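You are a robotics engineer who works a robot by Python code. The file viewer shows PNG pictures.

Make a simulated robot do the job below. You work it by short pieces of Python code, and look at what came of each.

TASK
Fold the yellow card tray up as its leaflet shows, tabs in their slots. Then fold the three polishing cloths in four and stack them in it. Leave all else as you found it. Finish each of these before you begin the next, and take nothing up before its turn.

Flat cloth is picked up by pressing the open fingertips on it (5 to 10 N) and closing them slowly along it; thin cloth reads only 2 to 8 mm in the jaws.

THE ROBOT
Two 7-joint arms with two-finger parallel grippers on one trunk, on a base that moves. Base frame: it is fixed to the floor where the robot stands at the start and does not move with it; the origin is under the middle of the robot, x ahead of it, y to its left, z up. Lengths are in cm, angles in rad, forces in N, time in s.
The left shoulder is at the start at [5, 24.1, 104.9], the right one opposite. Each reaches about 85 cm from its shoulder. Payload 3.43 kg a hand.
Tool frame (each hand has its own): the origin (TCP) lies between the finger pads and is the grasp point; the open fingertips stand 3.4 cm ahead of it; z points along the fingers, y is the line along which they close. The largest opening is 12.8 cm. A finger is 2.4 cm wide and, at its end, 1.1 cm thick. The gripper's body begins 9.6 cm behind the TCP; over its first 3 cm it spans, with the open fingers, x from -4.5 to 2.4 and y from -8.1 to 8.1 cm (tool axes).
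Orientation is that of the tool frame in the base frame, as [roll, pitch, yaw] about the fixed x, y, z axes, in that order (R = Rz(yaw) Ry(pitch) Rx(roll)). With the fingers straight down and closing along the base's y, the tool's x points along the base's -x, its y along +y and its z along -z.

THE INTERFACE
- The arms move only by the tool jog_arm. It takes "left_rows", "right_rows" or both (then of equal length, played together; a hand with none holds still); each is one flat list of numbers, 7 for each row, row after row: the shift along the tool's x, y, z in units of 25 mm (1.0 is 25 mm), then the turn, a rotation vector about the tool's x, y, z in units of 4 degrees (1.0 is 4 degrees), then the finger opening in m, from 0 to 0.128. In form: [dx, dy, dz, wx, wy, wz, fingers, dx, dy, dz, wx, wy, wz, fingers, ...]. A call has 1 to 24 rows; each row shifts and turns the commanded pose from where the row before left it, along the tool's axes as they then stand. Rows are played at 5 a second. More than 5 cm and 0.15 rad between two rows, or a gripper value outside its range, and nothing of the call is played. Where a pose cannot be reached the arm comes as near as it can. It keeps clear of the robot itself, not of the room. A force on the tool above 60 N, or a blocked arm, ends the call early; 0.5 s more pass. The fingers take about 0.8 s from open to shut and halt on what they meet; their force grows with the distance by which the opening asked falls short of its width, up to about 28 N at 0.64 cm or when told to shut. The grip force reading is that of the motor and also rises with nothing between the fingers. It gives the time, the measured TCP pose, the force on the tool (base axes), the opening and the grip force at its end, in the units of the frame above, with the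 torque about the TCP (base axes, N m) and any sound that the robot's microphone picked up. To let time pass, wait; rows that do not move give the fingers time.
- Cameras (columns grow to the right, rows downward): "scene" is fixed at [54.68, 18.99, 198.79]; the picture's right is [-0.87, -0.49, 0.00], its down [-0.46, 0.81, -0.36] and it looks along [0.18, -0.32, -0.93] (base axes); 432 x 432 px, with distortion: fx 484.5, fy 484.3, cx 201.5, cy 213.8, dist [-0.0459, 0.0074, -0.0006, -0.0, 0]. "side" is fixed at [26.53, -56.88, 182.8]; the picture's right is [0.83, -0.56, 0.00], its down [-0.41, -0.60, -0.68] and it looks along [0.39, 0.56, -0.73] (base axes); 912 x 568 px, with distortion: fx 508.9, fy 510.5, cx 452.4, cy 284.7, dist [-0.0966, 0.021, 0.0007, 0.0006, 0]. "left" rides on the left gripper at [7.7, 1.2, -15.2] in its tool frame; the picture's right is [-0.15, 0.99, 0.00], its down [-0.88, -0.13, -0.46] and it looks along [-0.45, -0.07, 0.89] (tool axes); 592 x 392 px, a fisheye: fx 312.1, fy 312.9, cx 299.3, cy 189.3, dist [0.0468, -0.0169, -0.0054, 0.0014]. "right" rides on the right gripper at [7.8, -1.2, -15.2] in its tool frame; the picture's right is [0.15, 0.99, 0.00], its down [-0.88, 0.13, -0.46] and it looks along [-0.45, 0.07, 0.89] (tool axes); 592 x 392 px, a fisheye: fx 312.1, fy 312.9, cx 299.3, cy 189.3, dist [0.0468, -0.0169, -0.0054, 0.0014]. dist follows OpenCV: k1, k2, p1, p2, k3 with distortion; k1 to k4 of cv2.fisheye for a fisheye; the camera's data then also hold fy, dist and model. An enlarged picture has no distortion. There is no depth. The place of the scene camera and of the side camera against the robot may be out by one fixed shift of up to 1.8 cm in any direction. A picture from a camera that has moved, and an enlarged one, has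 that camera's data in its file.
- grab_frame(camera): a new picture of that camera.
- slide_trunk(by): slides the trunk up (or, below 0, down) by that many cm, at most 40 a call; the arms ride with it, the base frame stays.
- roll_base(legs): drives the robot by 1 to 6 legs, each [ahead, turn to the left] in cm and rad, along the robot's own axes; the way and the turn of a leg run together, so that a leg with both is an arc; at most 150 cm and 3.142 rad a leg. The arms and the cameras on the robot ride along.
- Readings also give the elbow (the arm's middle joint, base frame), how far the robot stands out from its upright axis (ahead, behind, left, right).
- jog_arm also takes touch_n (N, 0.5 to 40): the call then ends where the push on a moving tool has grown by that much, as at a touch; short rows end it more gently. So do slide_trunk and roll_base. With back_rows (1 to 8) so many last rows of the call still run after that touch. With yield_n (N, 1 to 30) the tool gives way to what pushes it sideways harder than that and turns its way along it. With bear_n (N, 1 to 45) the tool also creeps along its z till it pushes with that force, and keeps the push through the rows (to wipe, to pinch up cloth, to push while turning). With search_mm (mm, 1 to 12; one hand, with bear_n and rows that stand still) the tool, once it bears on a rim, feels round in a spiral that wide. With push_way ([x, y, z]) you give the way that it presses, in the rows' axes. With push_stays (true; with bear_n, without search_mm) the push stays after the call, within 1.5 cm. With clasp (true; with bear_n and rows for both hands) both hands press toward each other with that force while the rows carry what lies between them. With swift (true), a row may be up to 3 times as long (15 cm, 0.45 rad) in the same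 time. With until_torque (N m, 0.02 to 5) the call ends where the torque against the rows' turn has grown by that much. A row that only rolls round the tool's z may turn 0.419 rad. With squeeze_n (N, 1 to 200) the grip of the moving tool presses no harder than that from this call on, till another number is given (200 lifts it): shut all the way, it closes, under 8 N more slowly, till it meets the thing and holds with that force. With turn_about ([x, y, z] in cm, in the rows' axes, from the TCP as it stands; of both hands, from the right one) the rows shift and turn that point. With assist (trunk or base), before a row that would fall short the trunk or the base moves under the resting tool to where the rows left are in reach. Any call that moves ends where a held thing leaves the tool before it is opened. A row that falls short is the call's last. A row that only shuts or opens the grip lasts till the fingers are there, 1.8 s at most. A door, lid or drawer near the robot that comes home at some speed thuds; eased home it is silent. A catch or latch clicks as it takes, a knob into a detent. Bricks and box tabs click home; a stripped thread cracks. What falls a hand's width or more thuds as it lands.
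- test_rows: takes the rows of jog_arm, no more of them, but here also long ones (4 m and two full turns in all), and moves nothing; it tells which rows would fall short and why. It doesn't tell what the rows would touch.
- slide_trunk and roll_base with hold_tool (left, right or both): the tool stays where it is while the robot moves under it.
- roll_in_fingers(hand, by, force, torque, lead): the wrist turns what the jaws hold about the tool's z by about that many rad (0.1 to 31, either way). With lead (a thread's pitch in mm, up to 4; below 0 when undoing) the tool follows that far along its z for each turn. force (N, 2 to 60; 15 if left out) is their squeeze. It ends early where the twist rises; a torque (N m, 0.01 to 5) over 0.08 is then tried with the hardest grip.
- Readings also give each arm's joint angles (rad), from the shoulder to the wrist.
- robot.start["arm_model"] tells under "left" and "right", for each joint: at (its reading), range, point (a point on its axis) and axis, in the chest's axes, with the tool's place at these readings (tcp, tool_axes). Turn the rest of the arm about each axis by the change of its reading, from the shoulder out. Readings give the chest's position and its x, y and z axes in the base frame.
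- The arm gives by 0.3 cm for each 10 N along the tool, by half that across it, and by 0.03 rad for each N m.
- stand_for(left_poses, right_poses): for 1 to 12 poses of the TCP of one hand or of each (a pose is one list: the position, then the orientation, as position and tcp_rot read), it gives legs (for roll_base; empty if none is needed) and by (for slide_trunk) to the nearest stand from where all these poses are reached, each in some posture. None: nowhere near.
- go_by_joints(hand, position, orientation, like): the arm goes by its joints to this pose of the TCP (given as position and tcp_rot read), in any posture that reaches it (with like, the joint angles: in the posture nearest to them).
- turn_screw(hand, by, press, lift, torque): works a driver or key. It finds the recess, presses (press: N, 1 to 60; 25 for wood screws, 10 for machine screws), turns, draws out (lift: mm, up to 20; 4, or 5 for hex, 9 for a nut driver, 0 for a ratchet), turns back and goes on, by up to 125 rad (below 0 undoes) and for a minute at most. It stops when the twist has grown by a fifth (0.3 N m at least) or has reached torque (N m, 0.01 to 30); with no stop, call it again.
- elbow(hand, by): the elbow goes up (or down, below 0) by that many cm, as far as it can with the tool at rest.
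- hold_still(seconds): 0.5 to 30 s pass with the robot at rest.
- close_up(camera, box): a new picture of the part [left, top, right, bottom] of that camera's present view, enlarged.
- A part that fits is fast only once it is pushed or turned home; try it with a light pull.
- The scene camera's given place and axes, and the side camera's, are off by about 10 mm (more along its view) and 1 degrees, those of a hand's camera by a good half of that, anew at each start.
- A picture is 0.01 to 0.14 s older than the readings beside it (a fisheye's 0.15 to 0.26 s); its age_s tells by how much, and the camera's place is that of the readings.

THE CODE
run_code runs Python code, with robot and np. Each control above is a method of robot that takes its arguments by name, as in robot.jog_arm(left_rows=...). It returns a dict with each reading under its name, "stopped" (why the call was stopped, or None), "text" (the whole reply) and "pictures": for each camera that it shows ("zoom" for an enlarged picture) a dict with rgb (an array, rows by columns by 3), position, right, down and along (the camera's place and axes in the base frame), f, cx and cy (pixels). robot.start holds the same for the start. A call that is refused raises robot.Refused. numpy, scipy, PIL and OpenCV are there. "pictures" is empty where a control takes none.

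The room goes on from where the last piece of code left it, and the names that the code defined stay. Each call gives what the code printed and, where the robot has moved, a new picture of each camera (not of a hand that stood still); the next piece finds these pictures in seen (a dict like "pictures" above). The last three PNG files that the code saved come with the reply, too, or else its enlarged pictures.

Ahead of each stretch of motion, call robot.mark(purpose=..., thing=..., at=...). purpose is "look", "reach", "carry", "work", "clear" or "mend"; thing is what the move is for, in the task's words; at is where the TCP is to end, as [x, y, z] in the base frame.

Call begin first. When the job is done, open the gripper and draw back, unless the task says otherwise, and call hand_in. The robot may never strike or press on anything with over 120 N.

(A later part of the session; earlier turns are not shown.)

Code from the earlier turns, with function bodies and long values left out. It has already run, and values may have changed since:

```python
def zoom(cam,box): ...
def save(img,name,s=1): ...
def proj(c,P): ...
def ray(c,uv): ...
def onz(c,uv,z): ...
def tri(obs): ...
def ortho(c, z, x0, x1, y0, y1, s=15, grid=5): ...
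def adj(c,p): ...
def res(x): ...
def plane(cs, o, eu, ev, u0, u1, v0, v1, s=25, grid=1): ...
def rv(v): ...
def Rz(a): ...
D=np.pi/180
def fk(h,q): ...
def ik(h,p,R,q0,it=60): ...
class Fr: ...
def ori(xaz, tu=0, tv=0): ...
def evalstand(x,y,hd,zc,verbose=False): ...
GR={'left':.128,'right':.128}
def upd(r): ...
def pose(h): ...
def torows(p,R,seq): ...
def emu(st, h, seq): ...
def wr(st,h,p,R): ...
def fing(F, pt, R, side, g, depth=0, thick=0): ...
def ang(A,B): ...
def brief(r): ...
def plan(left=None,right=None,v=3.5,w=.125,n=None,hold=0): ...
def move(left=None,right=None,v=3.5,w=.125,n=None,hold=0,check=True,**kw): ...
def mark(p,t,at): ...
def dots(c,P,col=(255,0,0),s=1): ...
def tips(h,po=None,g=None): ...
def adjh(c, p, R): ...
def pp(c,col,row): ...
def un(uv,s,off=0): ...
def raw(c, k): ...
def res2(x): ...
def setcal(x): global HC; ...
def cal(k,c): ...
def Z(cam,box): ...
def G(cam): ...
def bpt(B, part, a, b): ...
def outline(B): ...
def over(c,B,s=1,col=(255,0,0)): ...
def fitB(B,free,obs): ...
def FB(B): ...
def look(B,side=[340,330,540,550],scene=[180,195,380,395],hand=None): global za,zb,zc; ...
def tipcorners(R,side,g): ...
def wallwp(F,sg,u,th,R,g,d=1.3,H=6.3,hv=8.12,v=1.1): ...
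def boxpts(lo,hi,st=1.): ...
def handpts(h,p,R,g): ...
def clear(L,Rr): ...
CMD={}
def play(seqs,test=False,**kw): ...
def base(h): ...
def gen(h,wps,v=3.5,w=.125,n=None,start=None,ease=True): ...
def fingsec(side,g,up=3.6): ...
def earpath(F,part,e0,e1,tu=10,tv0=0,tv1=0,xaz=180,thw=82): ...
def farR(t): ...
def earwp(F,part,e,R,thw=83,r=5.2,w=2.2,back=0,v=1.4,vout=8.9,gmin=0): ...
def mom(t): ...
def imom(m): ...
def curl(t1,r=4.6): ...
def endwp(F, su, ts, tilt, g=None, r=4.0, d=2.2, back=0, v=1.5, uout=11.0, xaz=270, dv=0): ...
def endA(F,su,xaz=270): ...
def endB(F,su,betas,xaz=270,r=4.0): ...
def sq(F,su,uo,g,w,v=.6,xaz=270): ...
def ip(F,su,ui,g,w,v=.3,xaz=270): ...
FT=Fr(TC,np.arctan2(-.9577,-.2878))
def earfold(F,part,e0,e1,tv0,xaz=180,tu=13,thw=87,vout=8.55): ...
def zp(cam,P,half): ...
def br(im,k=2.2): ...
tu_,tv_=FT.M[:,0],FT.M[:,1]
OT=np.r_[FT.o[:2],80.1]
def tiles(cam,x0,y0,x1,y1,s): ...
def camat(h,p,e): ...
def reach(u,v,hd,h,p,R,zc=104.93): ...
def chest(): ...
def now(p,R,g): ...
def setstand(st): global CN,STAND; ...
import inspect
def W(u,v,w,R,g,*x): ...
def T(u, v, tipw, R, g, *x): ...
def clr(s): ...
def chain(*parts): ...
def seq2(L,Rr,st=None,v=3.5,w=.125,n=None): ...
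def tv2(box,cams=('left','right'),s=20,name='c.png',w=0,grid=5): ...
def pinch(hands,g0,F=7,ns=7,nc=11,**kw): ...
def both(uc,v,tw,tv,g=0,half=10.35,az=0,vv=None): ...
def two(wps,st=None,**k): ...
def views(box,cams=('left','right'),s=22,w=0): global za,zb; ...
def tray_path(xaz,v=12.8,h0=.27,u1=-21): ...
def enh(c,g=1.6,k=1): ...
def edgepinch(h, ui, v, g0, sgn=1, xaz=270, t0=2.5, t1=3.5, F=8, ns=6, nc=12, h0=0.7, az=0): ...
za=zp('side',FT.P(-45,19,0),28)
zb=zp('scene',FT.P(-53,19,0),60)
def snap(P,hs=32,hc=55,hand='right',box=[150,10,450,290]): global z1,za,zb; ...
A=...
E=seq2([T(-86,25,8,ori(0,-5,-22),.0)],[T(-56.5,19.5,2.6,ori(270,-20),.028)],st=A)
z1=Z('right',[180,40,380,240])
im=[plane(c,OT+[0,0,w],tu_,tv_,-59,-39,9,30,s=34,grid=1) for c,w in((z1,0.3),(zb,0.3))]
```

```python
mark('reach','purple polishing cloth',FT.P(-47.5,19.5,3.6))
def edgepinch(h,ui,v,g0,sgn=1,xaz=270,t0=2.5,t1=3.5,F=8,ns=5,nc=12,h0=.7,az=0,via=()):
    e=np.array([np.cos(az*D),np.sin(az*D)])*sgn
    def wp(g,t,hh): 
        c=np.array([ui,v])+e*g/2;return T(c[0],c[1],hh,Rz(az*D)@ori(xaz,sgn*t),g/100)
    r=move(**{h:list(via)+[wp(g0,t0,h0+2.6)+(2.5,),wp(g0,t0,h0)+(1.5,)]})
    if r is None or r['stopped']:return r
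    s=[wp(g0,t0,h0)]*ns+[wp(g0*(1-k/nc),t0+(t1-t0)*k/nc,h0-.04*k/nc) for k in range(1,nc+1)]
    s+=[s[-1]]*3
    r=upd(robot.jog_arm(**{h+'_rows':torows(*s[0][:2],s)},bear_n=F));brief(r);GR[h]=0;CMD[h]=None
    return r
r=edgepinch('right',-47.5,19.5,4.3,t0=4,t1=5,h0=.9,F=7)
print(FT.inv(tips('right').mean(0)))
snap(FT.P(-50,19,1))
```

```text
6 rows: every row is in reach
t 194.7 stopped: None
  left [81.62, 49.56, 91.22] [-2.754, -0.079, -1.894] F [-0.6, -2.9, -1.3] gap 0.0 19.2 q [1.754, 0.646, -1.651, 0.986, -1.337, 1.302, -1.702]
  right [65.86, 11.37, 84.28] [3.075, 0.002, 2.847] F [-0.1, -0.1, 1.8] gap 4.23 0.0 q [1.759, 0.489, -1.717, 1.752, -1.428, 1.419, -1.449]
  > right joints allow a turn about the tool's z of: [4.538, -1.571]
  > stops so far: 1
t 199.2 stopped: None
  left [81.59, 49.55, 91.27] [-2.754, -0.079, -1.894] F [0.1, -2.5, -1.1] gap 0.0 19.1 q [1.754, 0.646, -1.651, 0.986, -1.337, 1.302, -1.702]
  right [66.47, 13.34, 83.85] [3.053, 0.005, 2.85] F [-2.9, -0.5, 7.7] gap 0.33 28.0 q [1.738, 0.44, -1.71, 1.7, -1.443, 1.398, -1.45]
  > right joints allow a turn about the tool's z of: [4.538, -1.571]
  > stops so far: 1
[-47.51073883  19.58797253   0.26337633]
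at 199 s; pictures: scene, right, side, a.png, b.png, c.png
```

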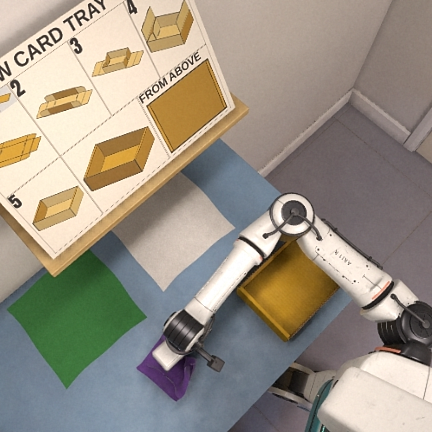

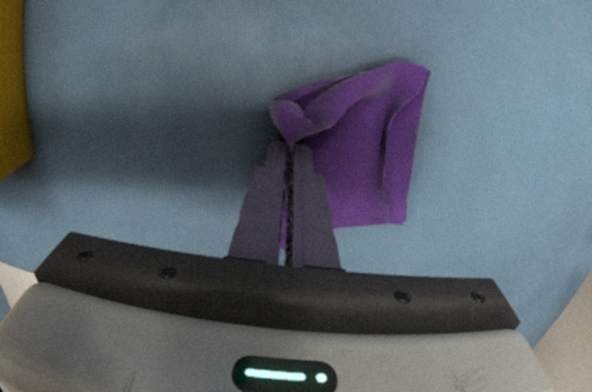

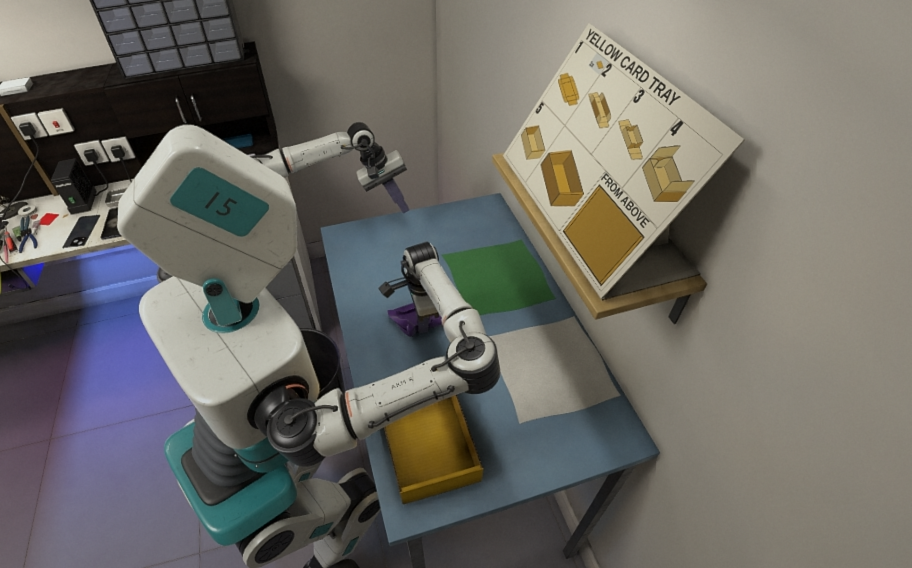

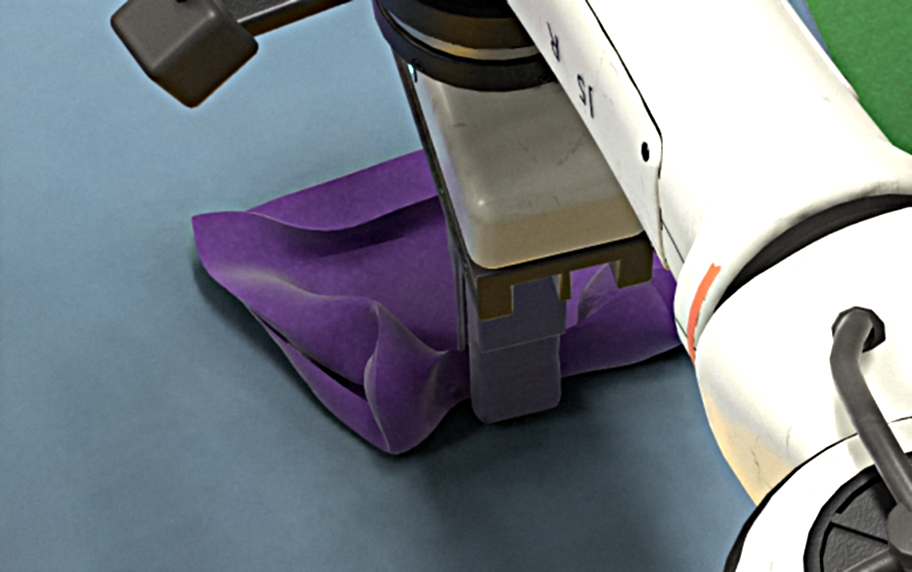

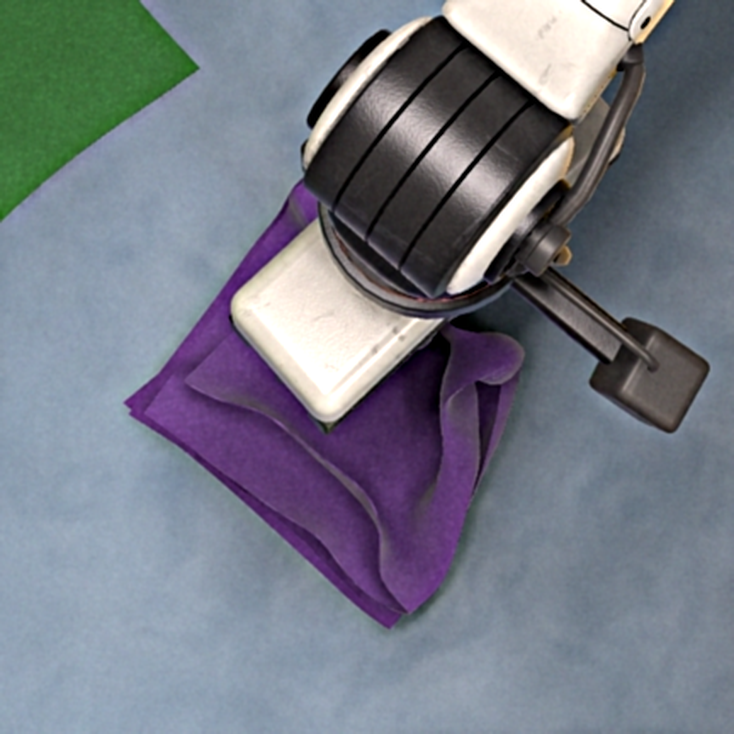

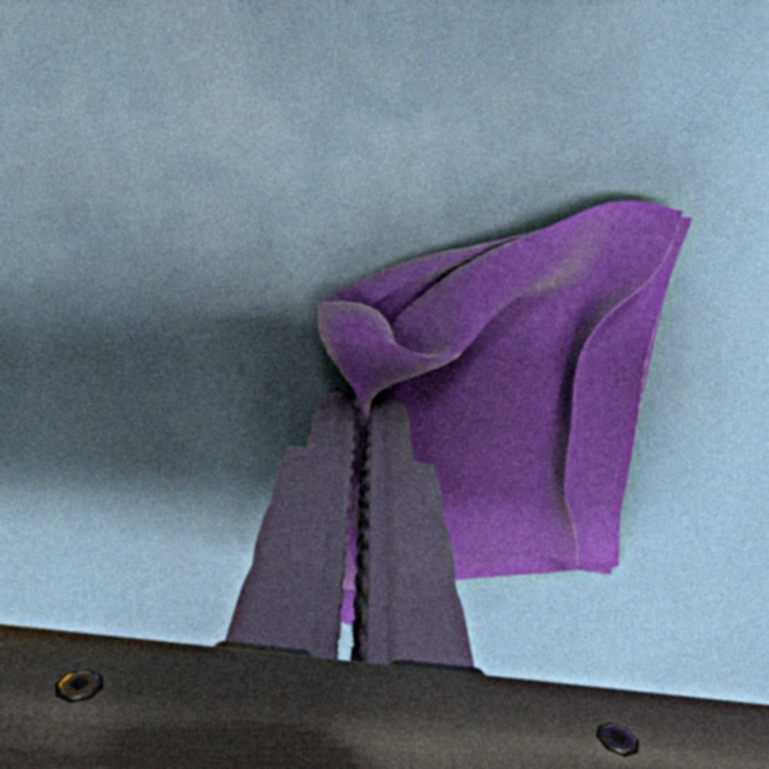

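```python
mark('carry','purple polishing cloth',FT.P(-42,18.5,18))
r=move(right=[T(-47.8,19.5,2,ori(270,4),0,1.2),T(-48,19.5,7,ori(270,2),0,2),T(-46,19.2,12,ori(270,0),0,2.3),T(-42,18.3,15.5,ori(270,-1),0,2.3)])
snap(FT.P(-43,18.5,10),hs=38)
```

```text
10 rows: every row is in reach
t 201.6 stopped: None
  left [81.63, 49.58, 91.19] [-2.754, -0.079, -1.894] F [-0.1, -2.1, -0.2] gap 0.0 19.3 q [1.754, 0.646, -1.651, 0.986, -1.337, 1.302, -1.702]
  right [63.83, 8.86, 98.72] [-3.121, -0.005, 2.852] F [-2.6, 2.1, 1.1] gap 0.33 28.1 q [1.995, 0.478, -1.569, 1.658, -1.168, 1.751, -1.485]
  > right joints allow a turn about the tool's z of: [5.061, -1.571]
  > stops so far: 1
at 202 s; pictures: scene, right, side, a.png, b.png, c.png
```

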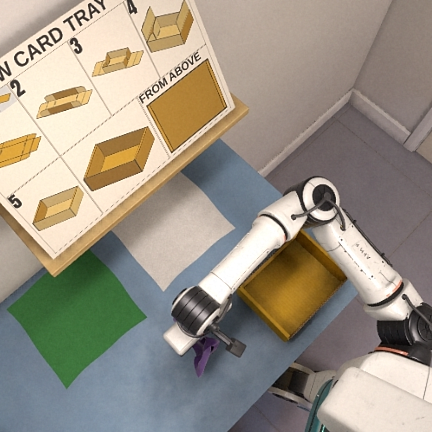

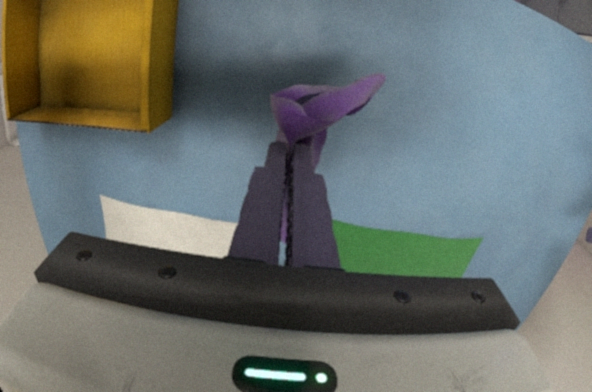

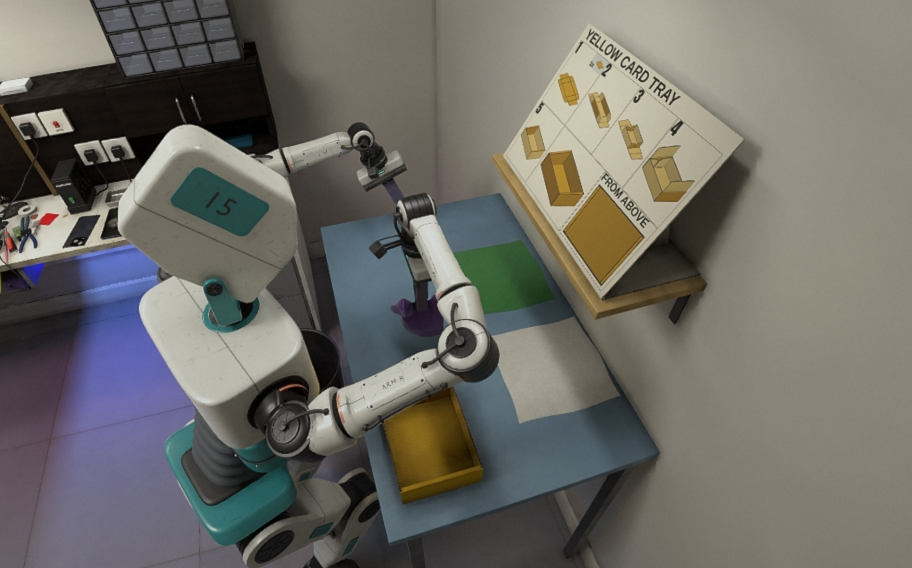

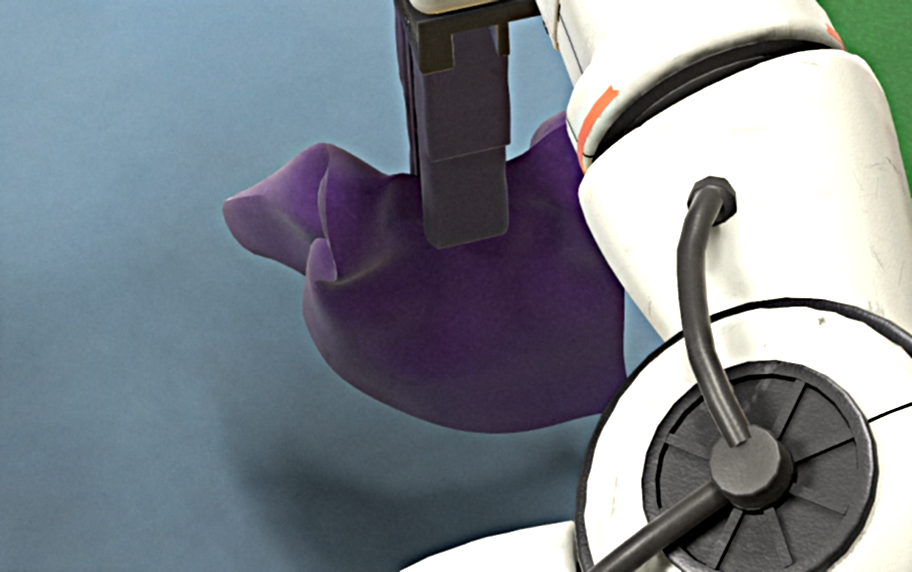

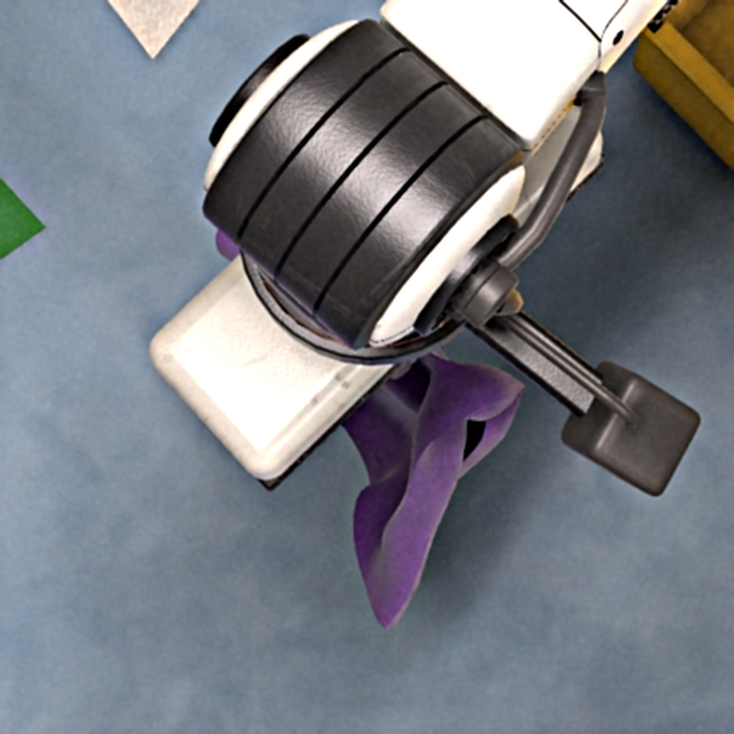

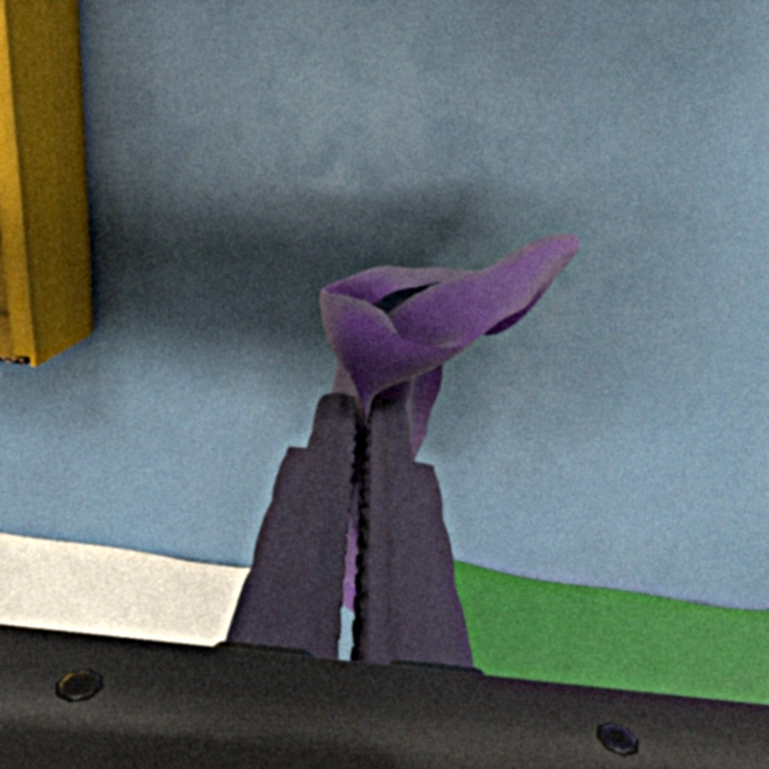

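```python
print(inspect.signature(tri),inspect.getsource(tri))
tp=FT.inv(tips('right').mean(0));print(tp)
def tri2(obs):
    A=np.zeros((3,3));b=np.zeros(3);L=[]
    for c,uv,s in obs:
        d=np.ravel(ray(c,[(uv[0]+.5)/s-.5,(uv[1]+.5)/s-.5]));d=d/np.linalg.norm(d);M=np.eye(3)-np.outer(d,d);A+=M;b+=M@c['position'];L.append((M,np.array(c['position'])))
    p=np.linalg.solve(A,b);return FT.inv(p).round(1),[round(float(np.linalg.norm(M@(p-o))),2) for M,o in L]
print(tri2([(z1,(578,240),1.3),(zb,(385,625),1.7),(za,(225,205),1)]))
print(tri2([(z1,(322,293),1.3),(zb,(522,388),1.7),(za,(320,243),1)]))
for v in(12.8,13.5):
  for tl in(12,22):
    s=gen('right',[T(-30,15,18,ori(270,0),0),T(-20,v,17,ori(270,3),0),T(-19.5,v,10,ori(270,5),0),T(-17,v,4.5,ori(270,tl*.7),0),T(-14.3,v,1.7,ori(270,tl),0),T(-11.5,v,2,ori(270,3),0.02)]);print(v,tl);play({'right':s},test=True)
```

```text
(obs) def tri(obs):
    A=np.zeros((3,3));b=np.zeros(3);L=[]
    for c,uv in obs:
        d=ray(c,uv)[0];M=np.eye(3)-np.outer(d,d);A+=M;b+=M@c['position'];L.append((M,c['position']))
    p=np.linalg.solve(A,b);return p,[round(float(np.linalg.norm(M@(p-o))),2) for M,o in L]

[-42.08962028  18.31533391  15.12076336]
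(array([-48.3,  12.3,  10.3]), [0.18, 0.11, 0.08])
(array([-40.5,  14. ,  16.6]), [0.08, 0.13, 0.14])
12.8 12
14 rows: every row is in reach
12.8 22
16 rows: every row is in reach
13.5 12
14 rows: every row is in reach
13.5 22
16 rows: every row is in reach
at 202 s; pictures: scene, side
```

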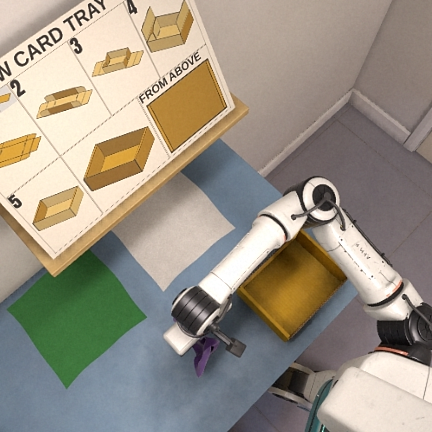

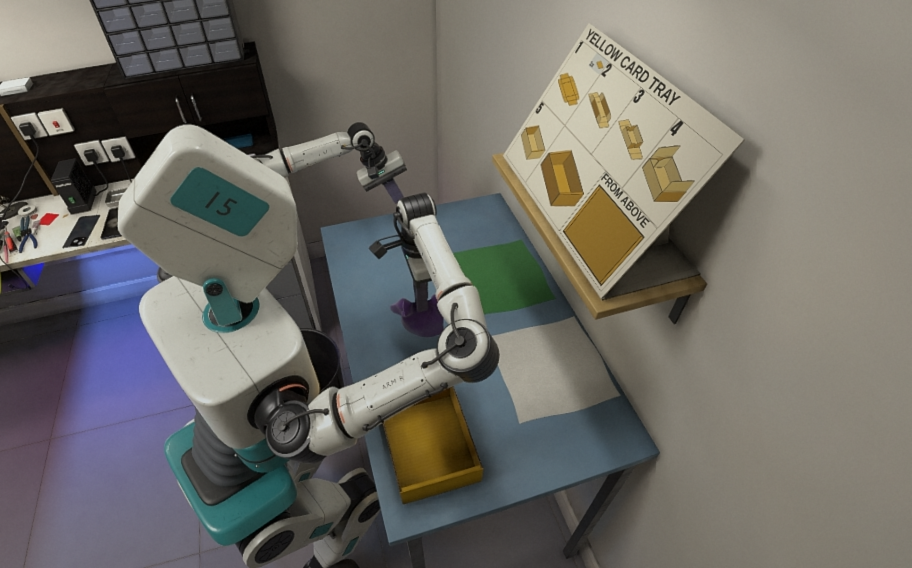

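```python
mark('carry','purple polishing cloth',FT.P(-12.5,12.7,5))
r=move(right=[T(-35,16.5,17.8,ori(270,0),0,3),T(-25,13.7,17.8,ori(270,1),0,3),T(-20,12.7,15,ori(270,2),0,2.3),T(-19,12.7,10.3,ori(270,5),0,2),T(-16.5,12.7,5.2,ori(270,14),0,1.6),T(-13.5,12.7,1.8,ori(270,22),0,1.3)])
snap(FT.P(-17,12.5,2),hs=48,hc=62)
```

```text
20 rows: every row is in reach
t 206.5 stopped: None
  left [81.63, 49.57, 91.2] [-2.754, -0.079, -1.894] F [1.4, -2.7, -1.9] gap 0.0 19.5 q [1.747, 0.648, -1.653, 0.99, -1.339, 1.295, -1.702]
  right [49.72, -18.14, 84.92] [2.759, 0.002, 2.85] F [-2.1, 1.6, 4.2] gap 0.33 27.6 q [1.899, 2.059, -1.74, 2.457, -1.326, 1.473, -2.272]
  > right joints allow a turn about the tool's z of: [5.411, -0.698]
  > stops so far: 1
at 207 s; pictures: scene, right, side, a.png, b.png, c.png
```

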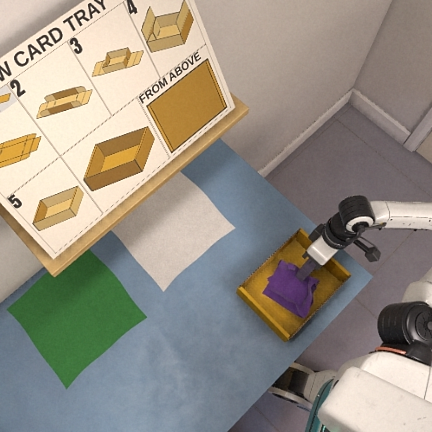

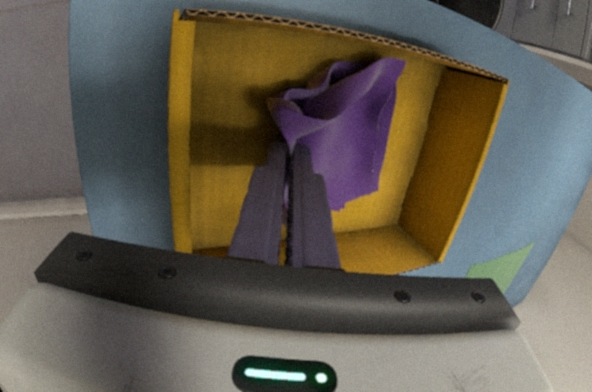

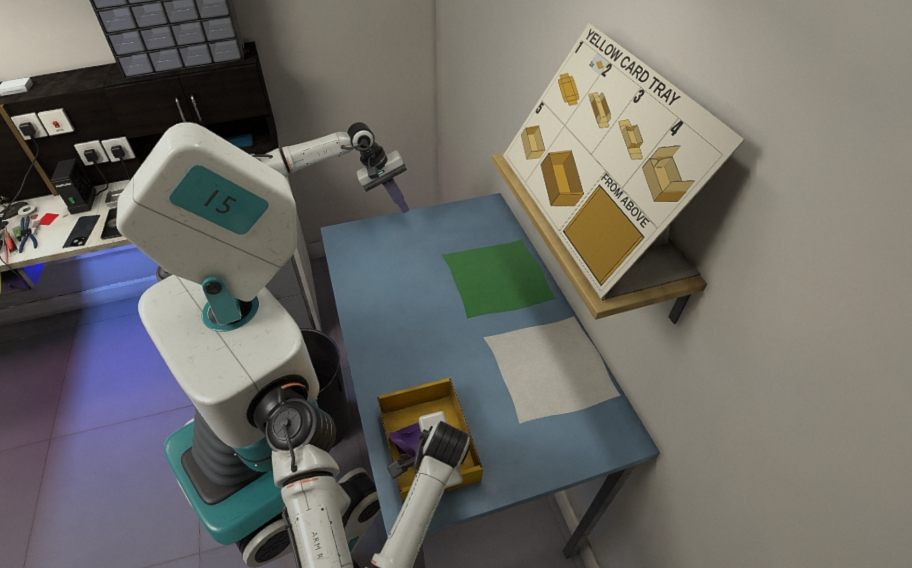

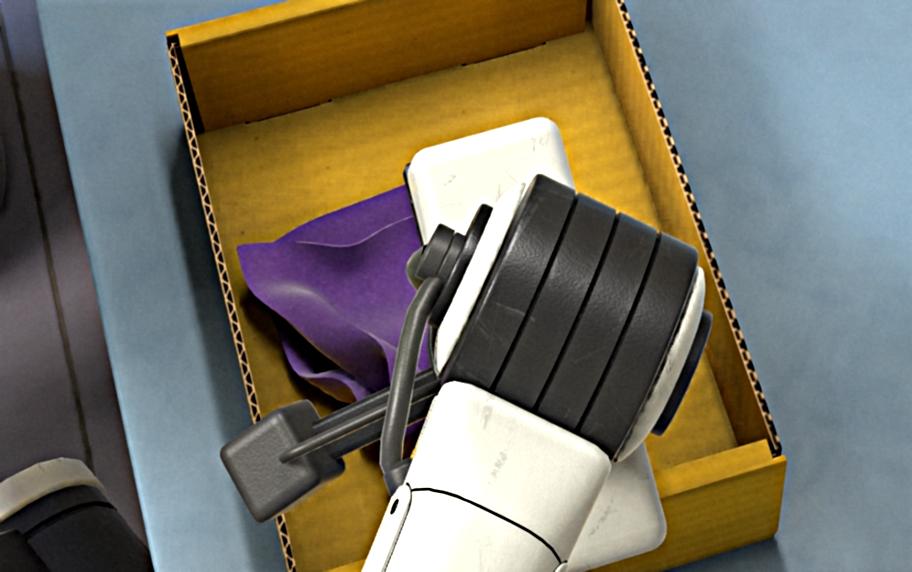

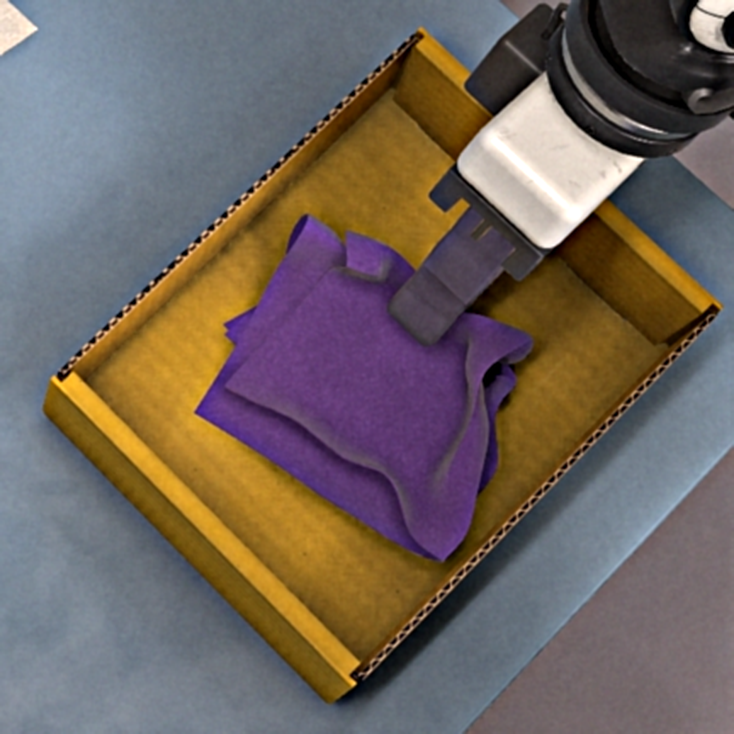

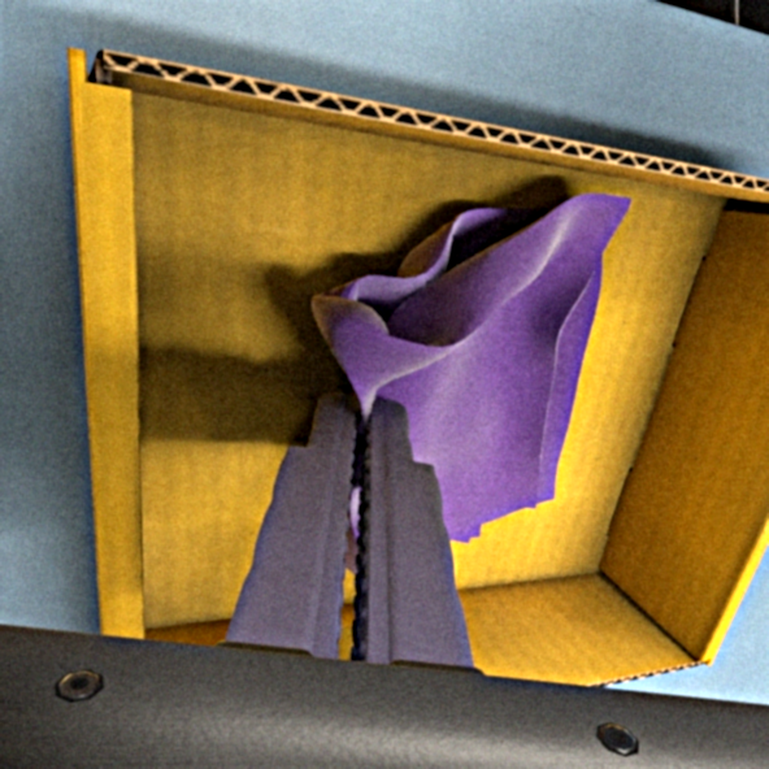

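```python
im=[plane(c,OT+[0,0,w],tu_,tv_,-29,-5,2,23,s=30,grid=1) for c,w in((z1,0.3),(zb,0.3))]
save(np.concatenate([enh(x,1.3,.5) for x in im],1),'c.png')
z2=Z('right',[250,50,420,220]);save(enh(z2,1.5,.8),'a.png',1.5)
z3=zp('scene',FT.P(-17,12.5,1),36);save(enh(z3,1.4,1),'b.png',2.3)
```

```text
at 207 s; pictures: c.png, a.png, b.png
```

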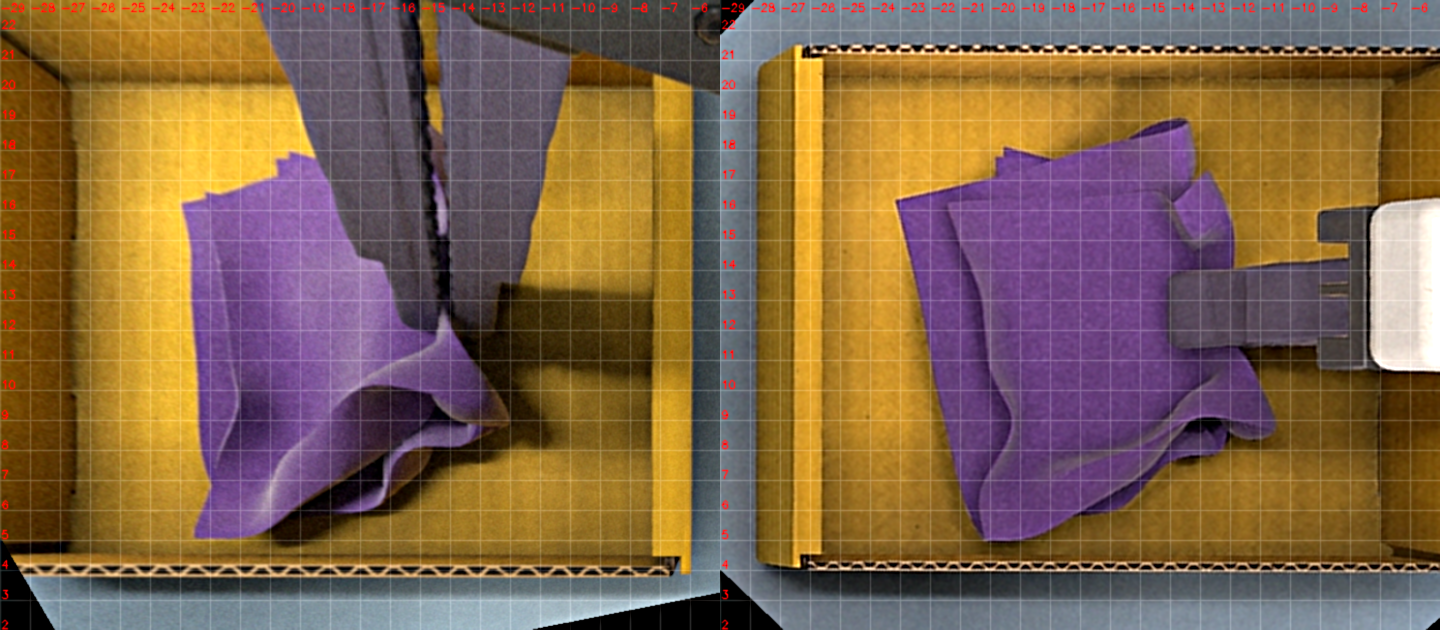

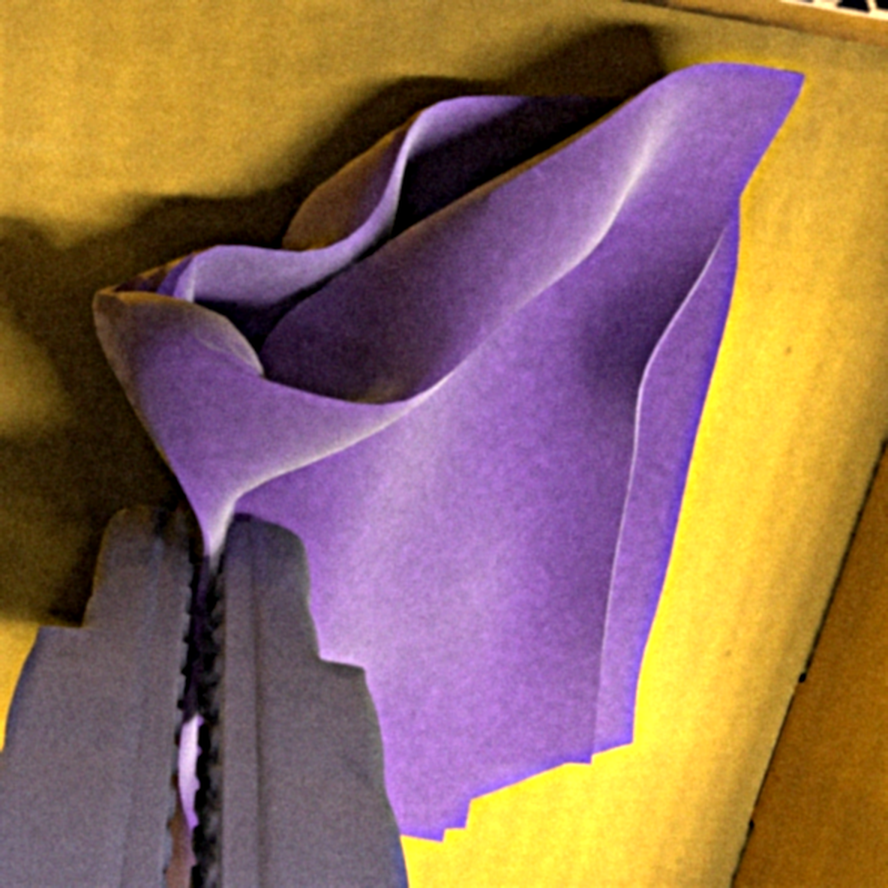

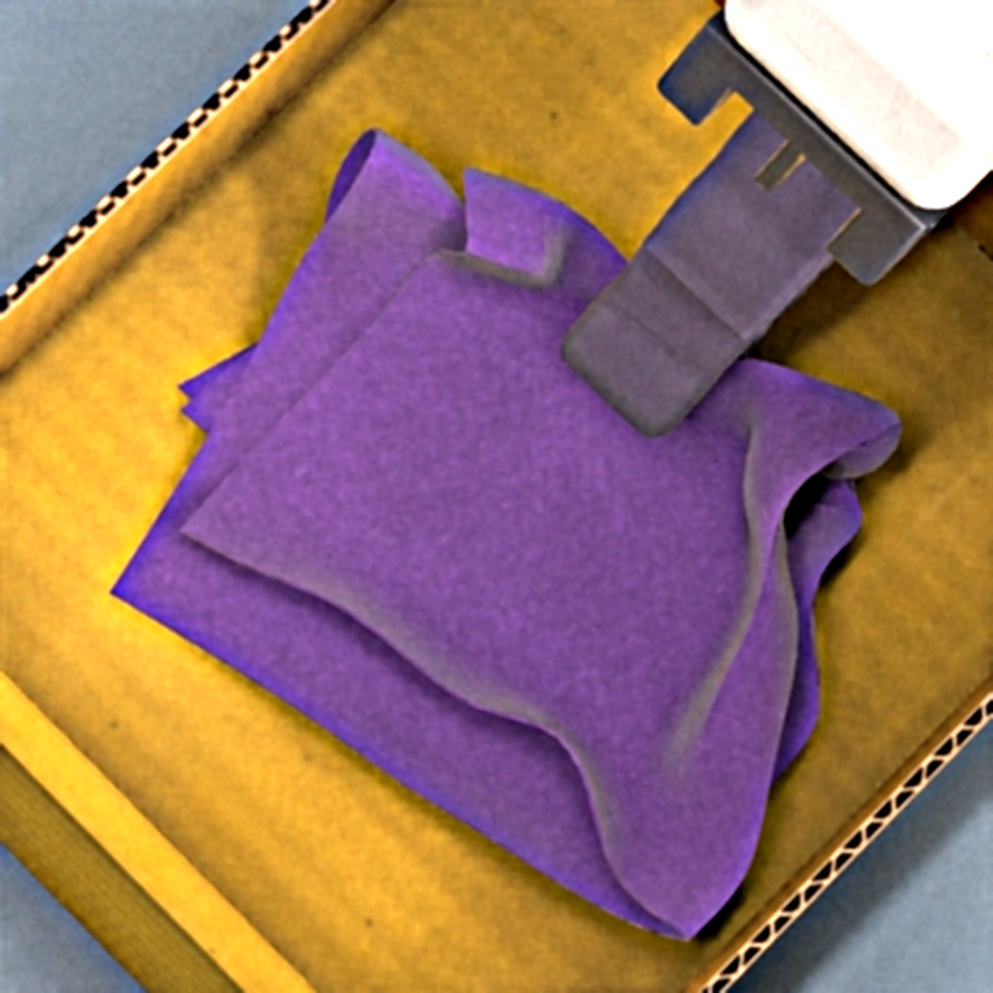

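```python
def oy(xaz,yaw,tl): return ori(xaz+yaw,tl)
mark('mend','purple polishing cloth',FT.P(-11.5,13,5))
r=move(right=[T(-15.5,12.9,7,oy(270,-2,21),0,2),T(-18.5,13.1,10.7,oy(270,-5,20),0,2),T(-22.4,13.3,11.3,oy(270,-8,20),0,1.6),T(-22.3,13.3,9.7,oy(270,-8,20),0,1.2),T(-19,13.3,8.9,oy(270,-8,20),0,1.5),T(-15.8,13.3,6.9,oy(270,-8,20),0,1.5),T(-13.5,13.3,4,oy(270,-8,20),0,1.5),T(-12.5,13.3,1.7,oy(270,-8,20),0,1.2)])
def trayview():
    global z1,zb,za
    z1=Z('right',[170,20,450,300]);zb=zp('scene',FT.P(-17,12.5,1),50);za=zp('side',FT.P(-17,12.5,1),42)
    im=[plane(c,OT+[0,0,w],tu_,tv_,-29,-5,2,23,s=30,grid=1) for c,w in((z1,0.3),(zb,0.3))]
    save(np.concatenate([enh(x,1.3,.5) for x in im],1),'c.png');save(enh(za,1.7,.7),'a.png');save(enh(zb,1.3,.8),'b.png',2)
trayview()
```

```text
20 rows: every row is in reach
t 211.1 stopped: None
  left [81.63, 49.56, 91.2] [-2.754, -0.079, -1.894] F [-0.3, -1.7, -0.9] gap 0.0 19.9 q [1.752, 0.646, -1.651, 0.986, -1.337, 1.302, -1.702]
  right [50.14, -19.29, 84.93] [2.791, -0.049, 2.718] F [-1.8, 2.1, 2.8] gap 0.33 28.1 q [1.834, 2.037, -1.672, 2.426, -1.312, 1.48, -2.149]
  > right joints allow a turn about the tool's z of: [5.236, -0.873]
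  > stops so far: 1
at 211 s; pictures: scene, right, side, c.png, a.png, b.png
```

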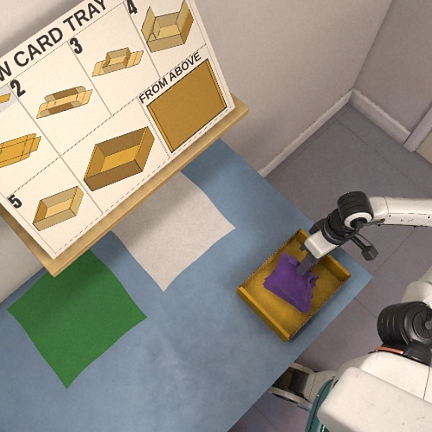

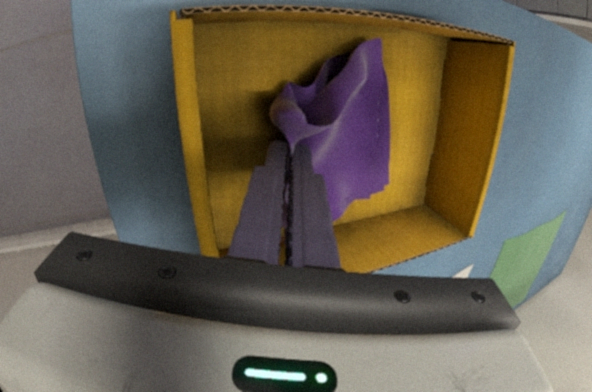

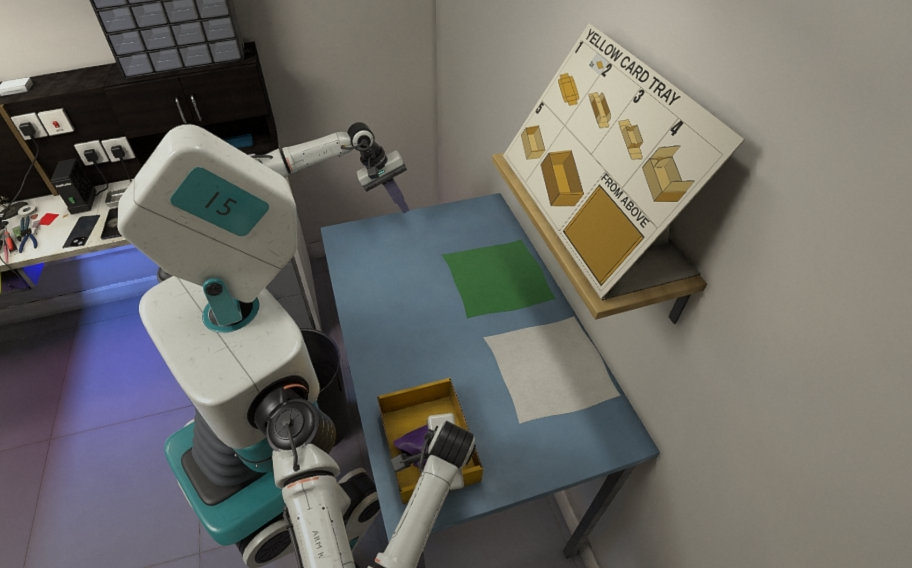

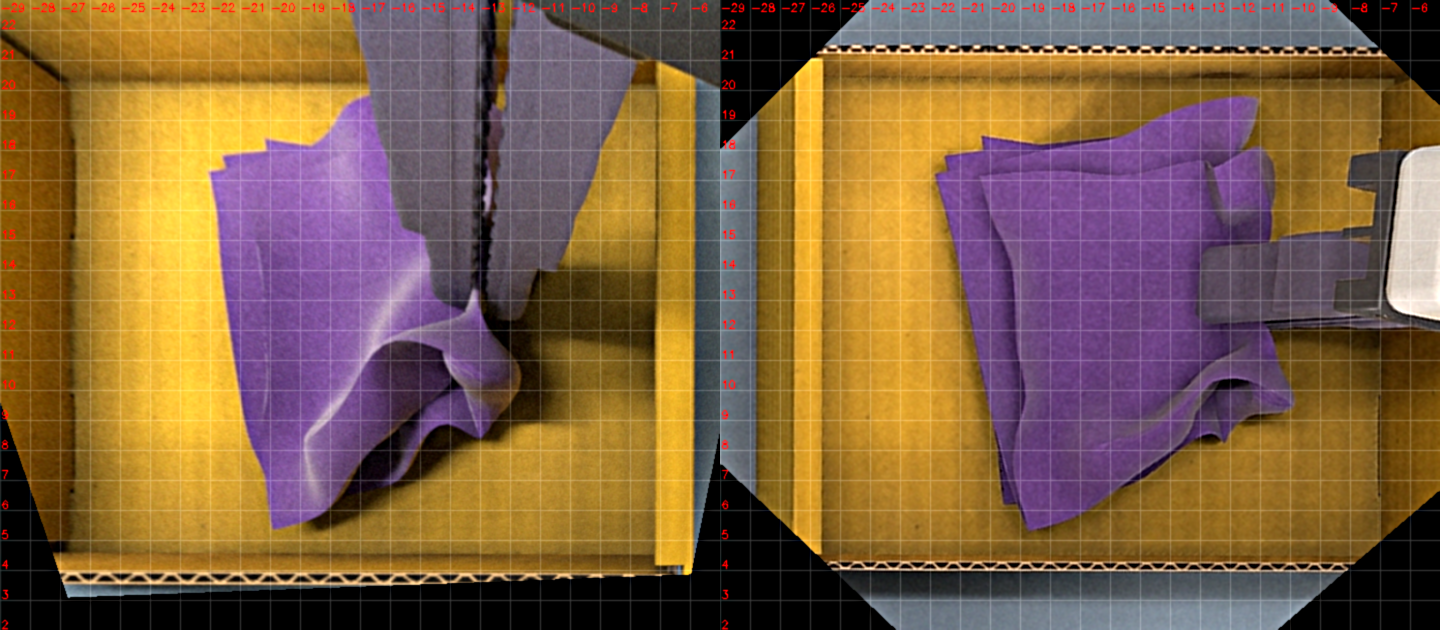

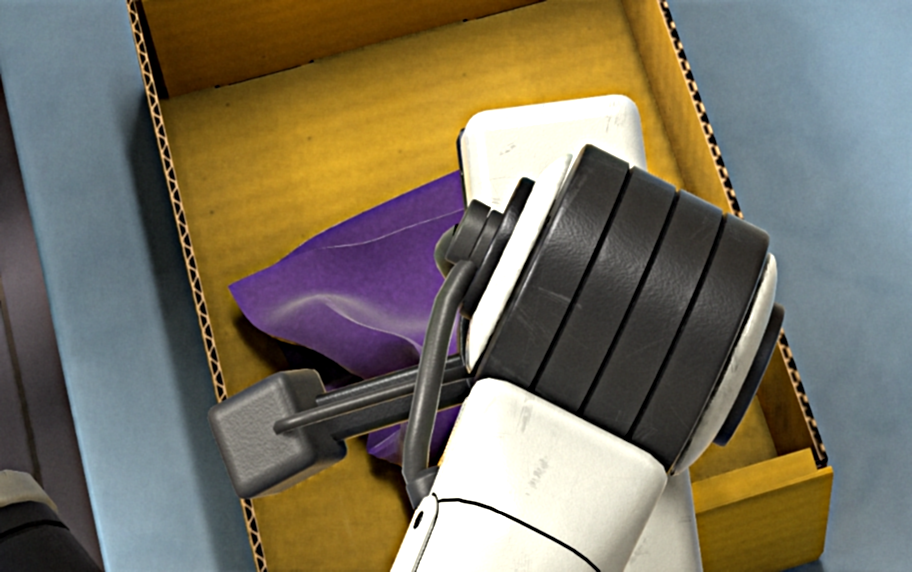

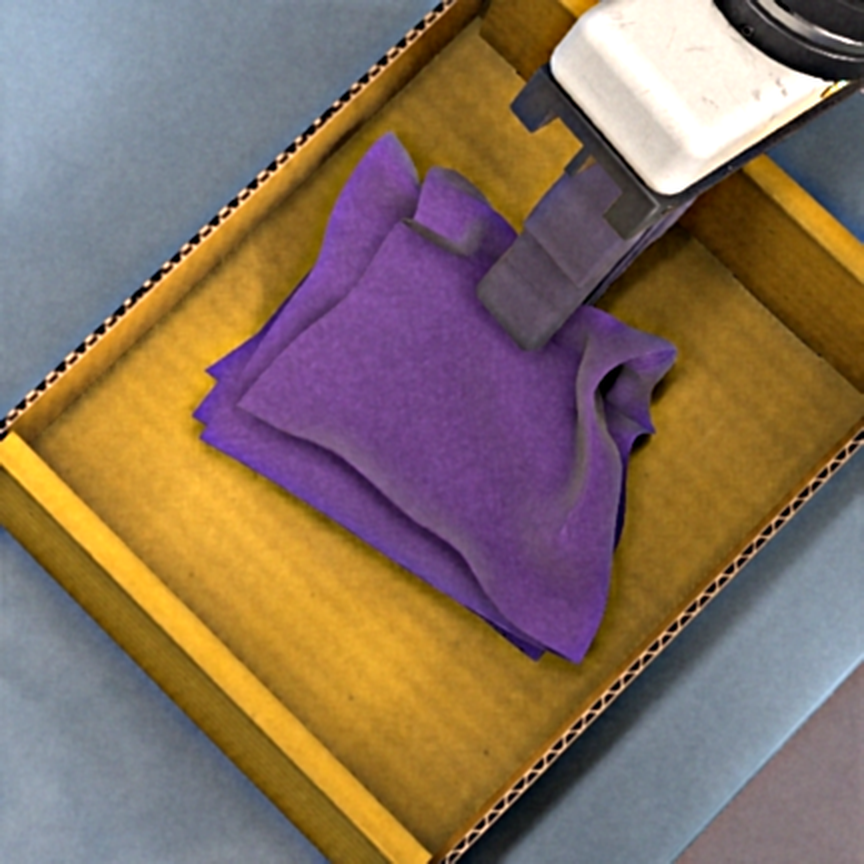

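```python
mark('clear','purple polishing cloth',FT.P(-15,14,13))
r=move(right=[T(-12.7,13.3,1.7,oy(270,-8,19),.022),T(-12.5,13.3,1.9,oy(270,-8,16),.024,.5),T(-11.2,13.2,2.6,oy(270,-8,7),.024,.9),T(-11.3,13.2,7,oy(270,-8,5),.024,2),T(-13,15,10,oy(270,-12,2),.02,2)])
trayview()
```

```text
8 rows: every row is in reach
t 213.2 stopped: None
  left [81.63, 49.55, 91.21] [-2.754, -0.079, -1.894] F [0.5, -0.5, -0.6] gap 0.0 19.4 q [1.754, 0.646, -1.653, 0.986, -1.337, 1.302, -1.702]
  right [52.25, -18.16, 93.37] [3.112, -0.005, 2.635] F [-1.2, 0.8, 0.9] gap 2.13 0.1 q [1.868, 1.574, -1.37, 2.346, -1.199, 1.89, -1.642]
  > right joints allow a turn about the tool's z of: [4.538, -1.222]
  > stops so far: 1
at 213 s; pictures: scene, right, side, c.png, a.png, b.png
```

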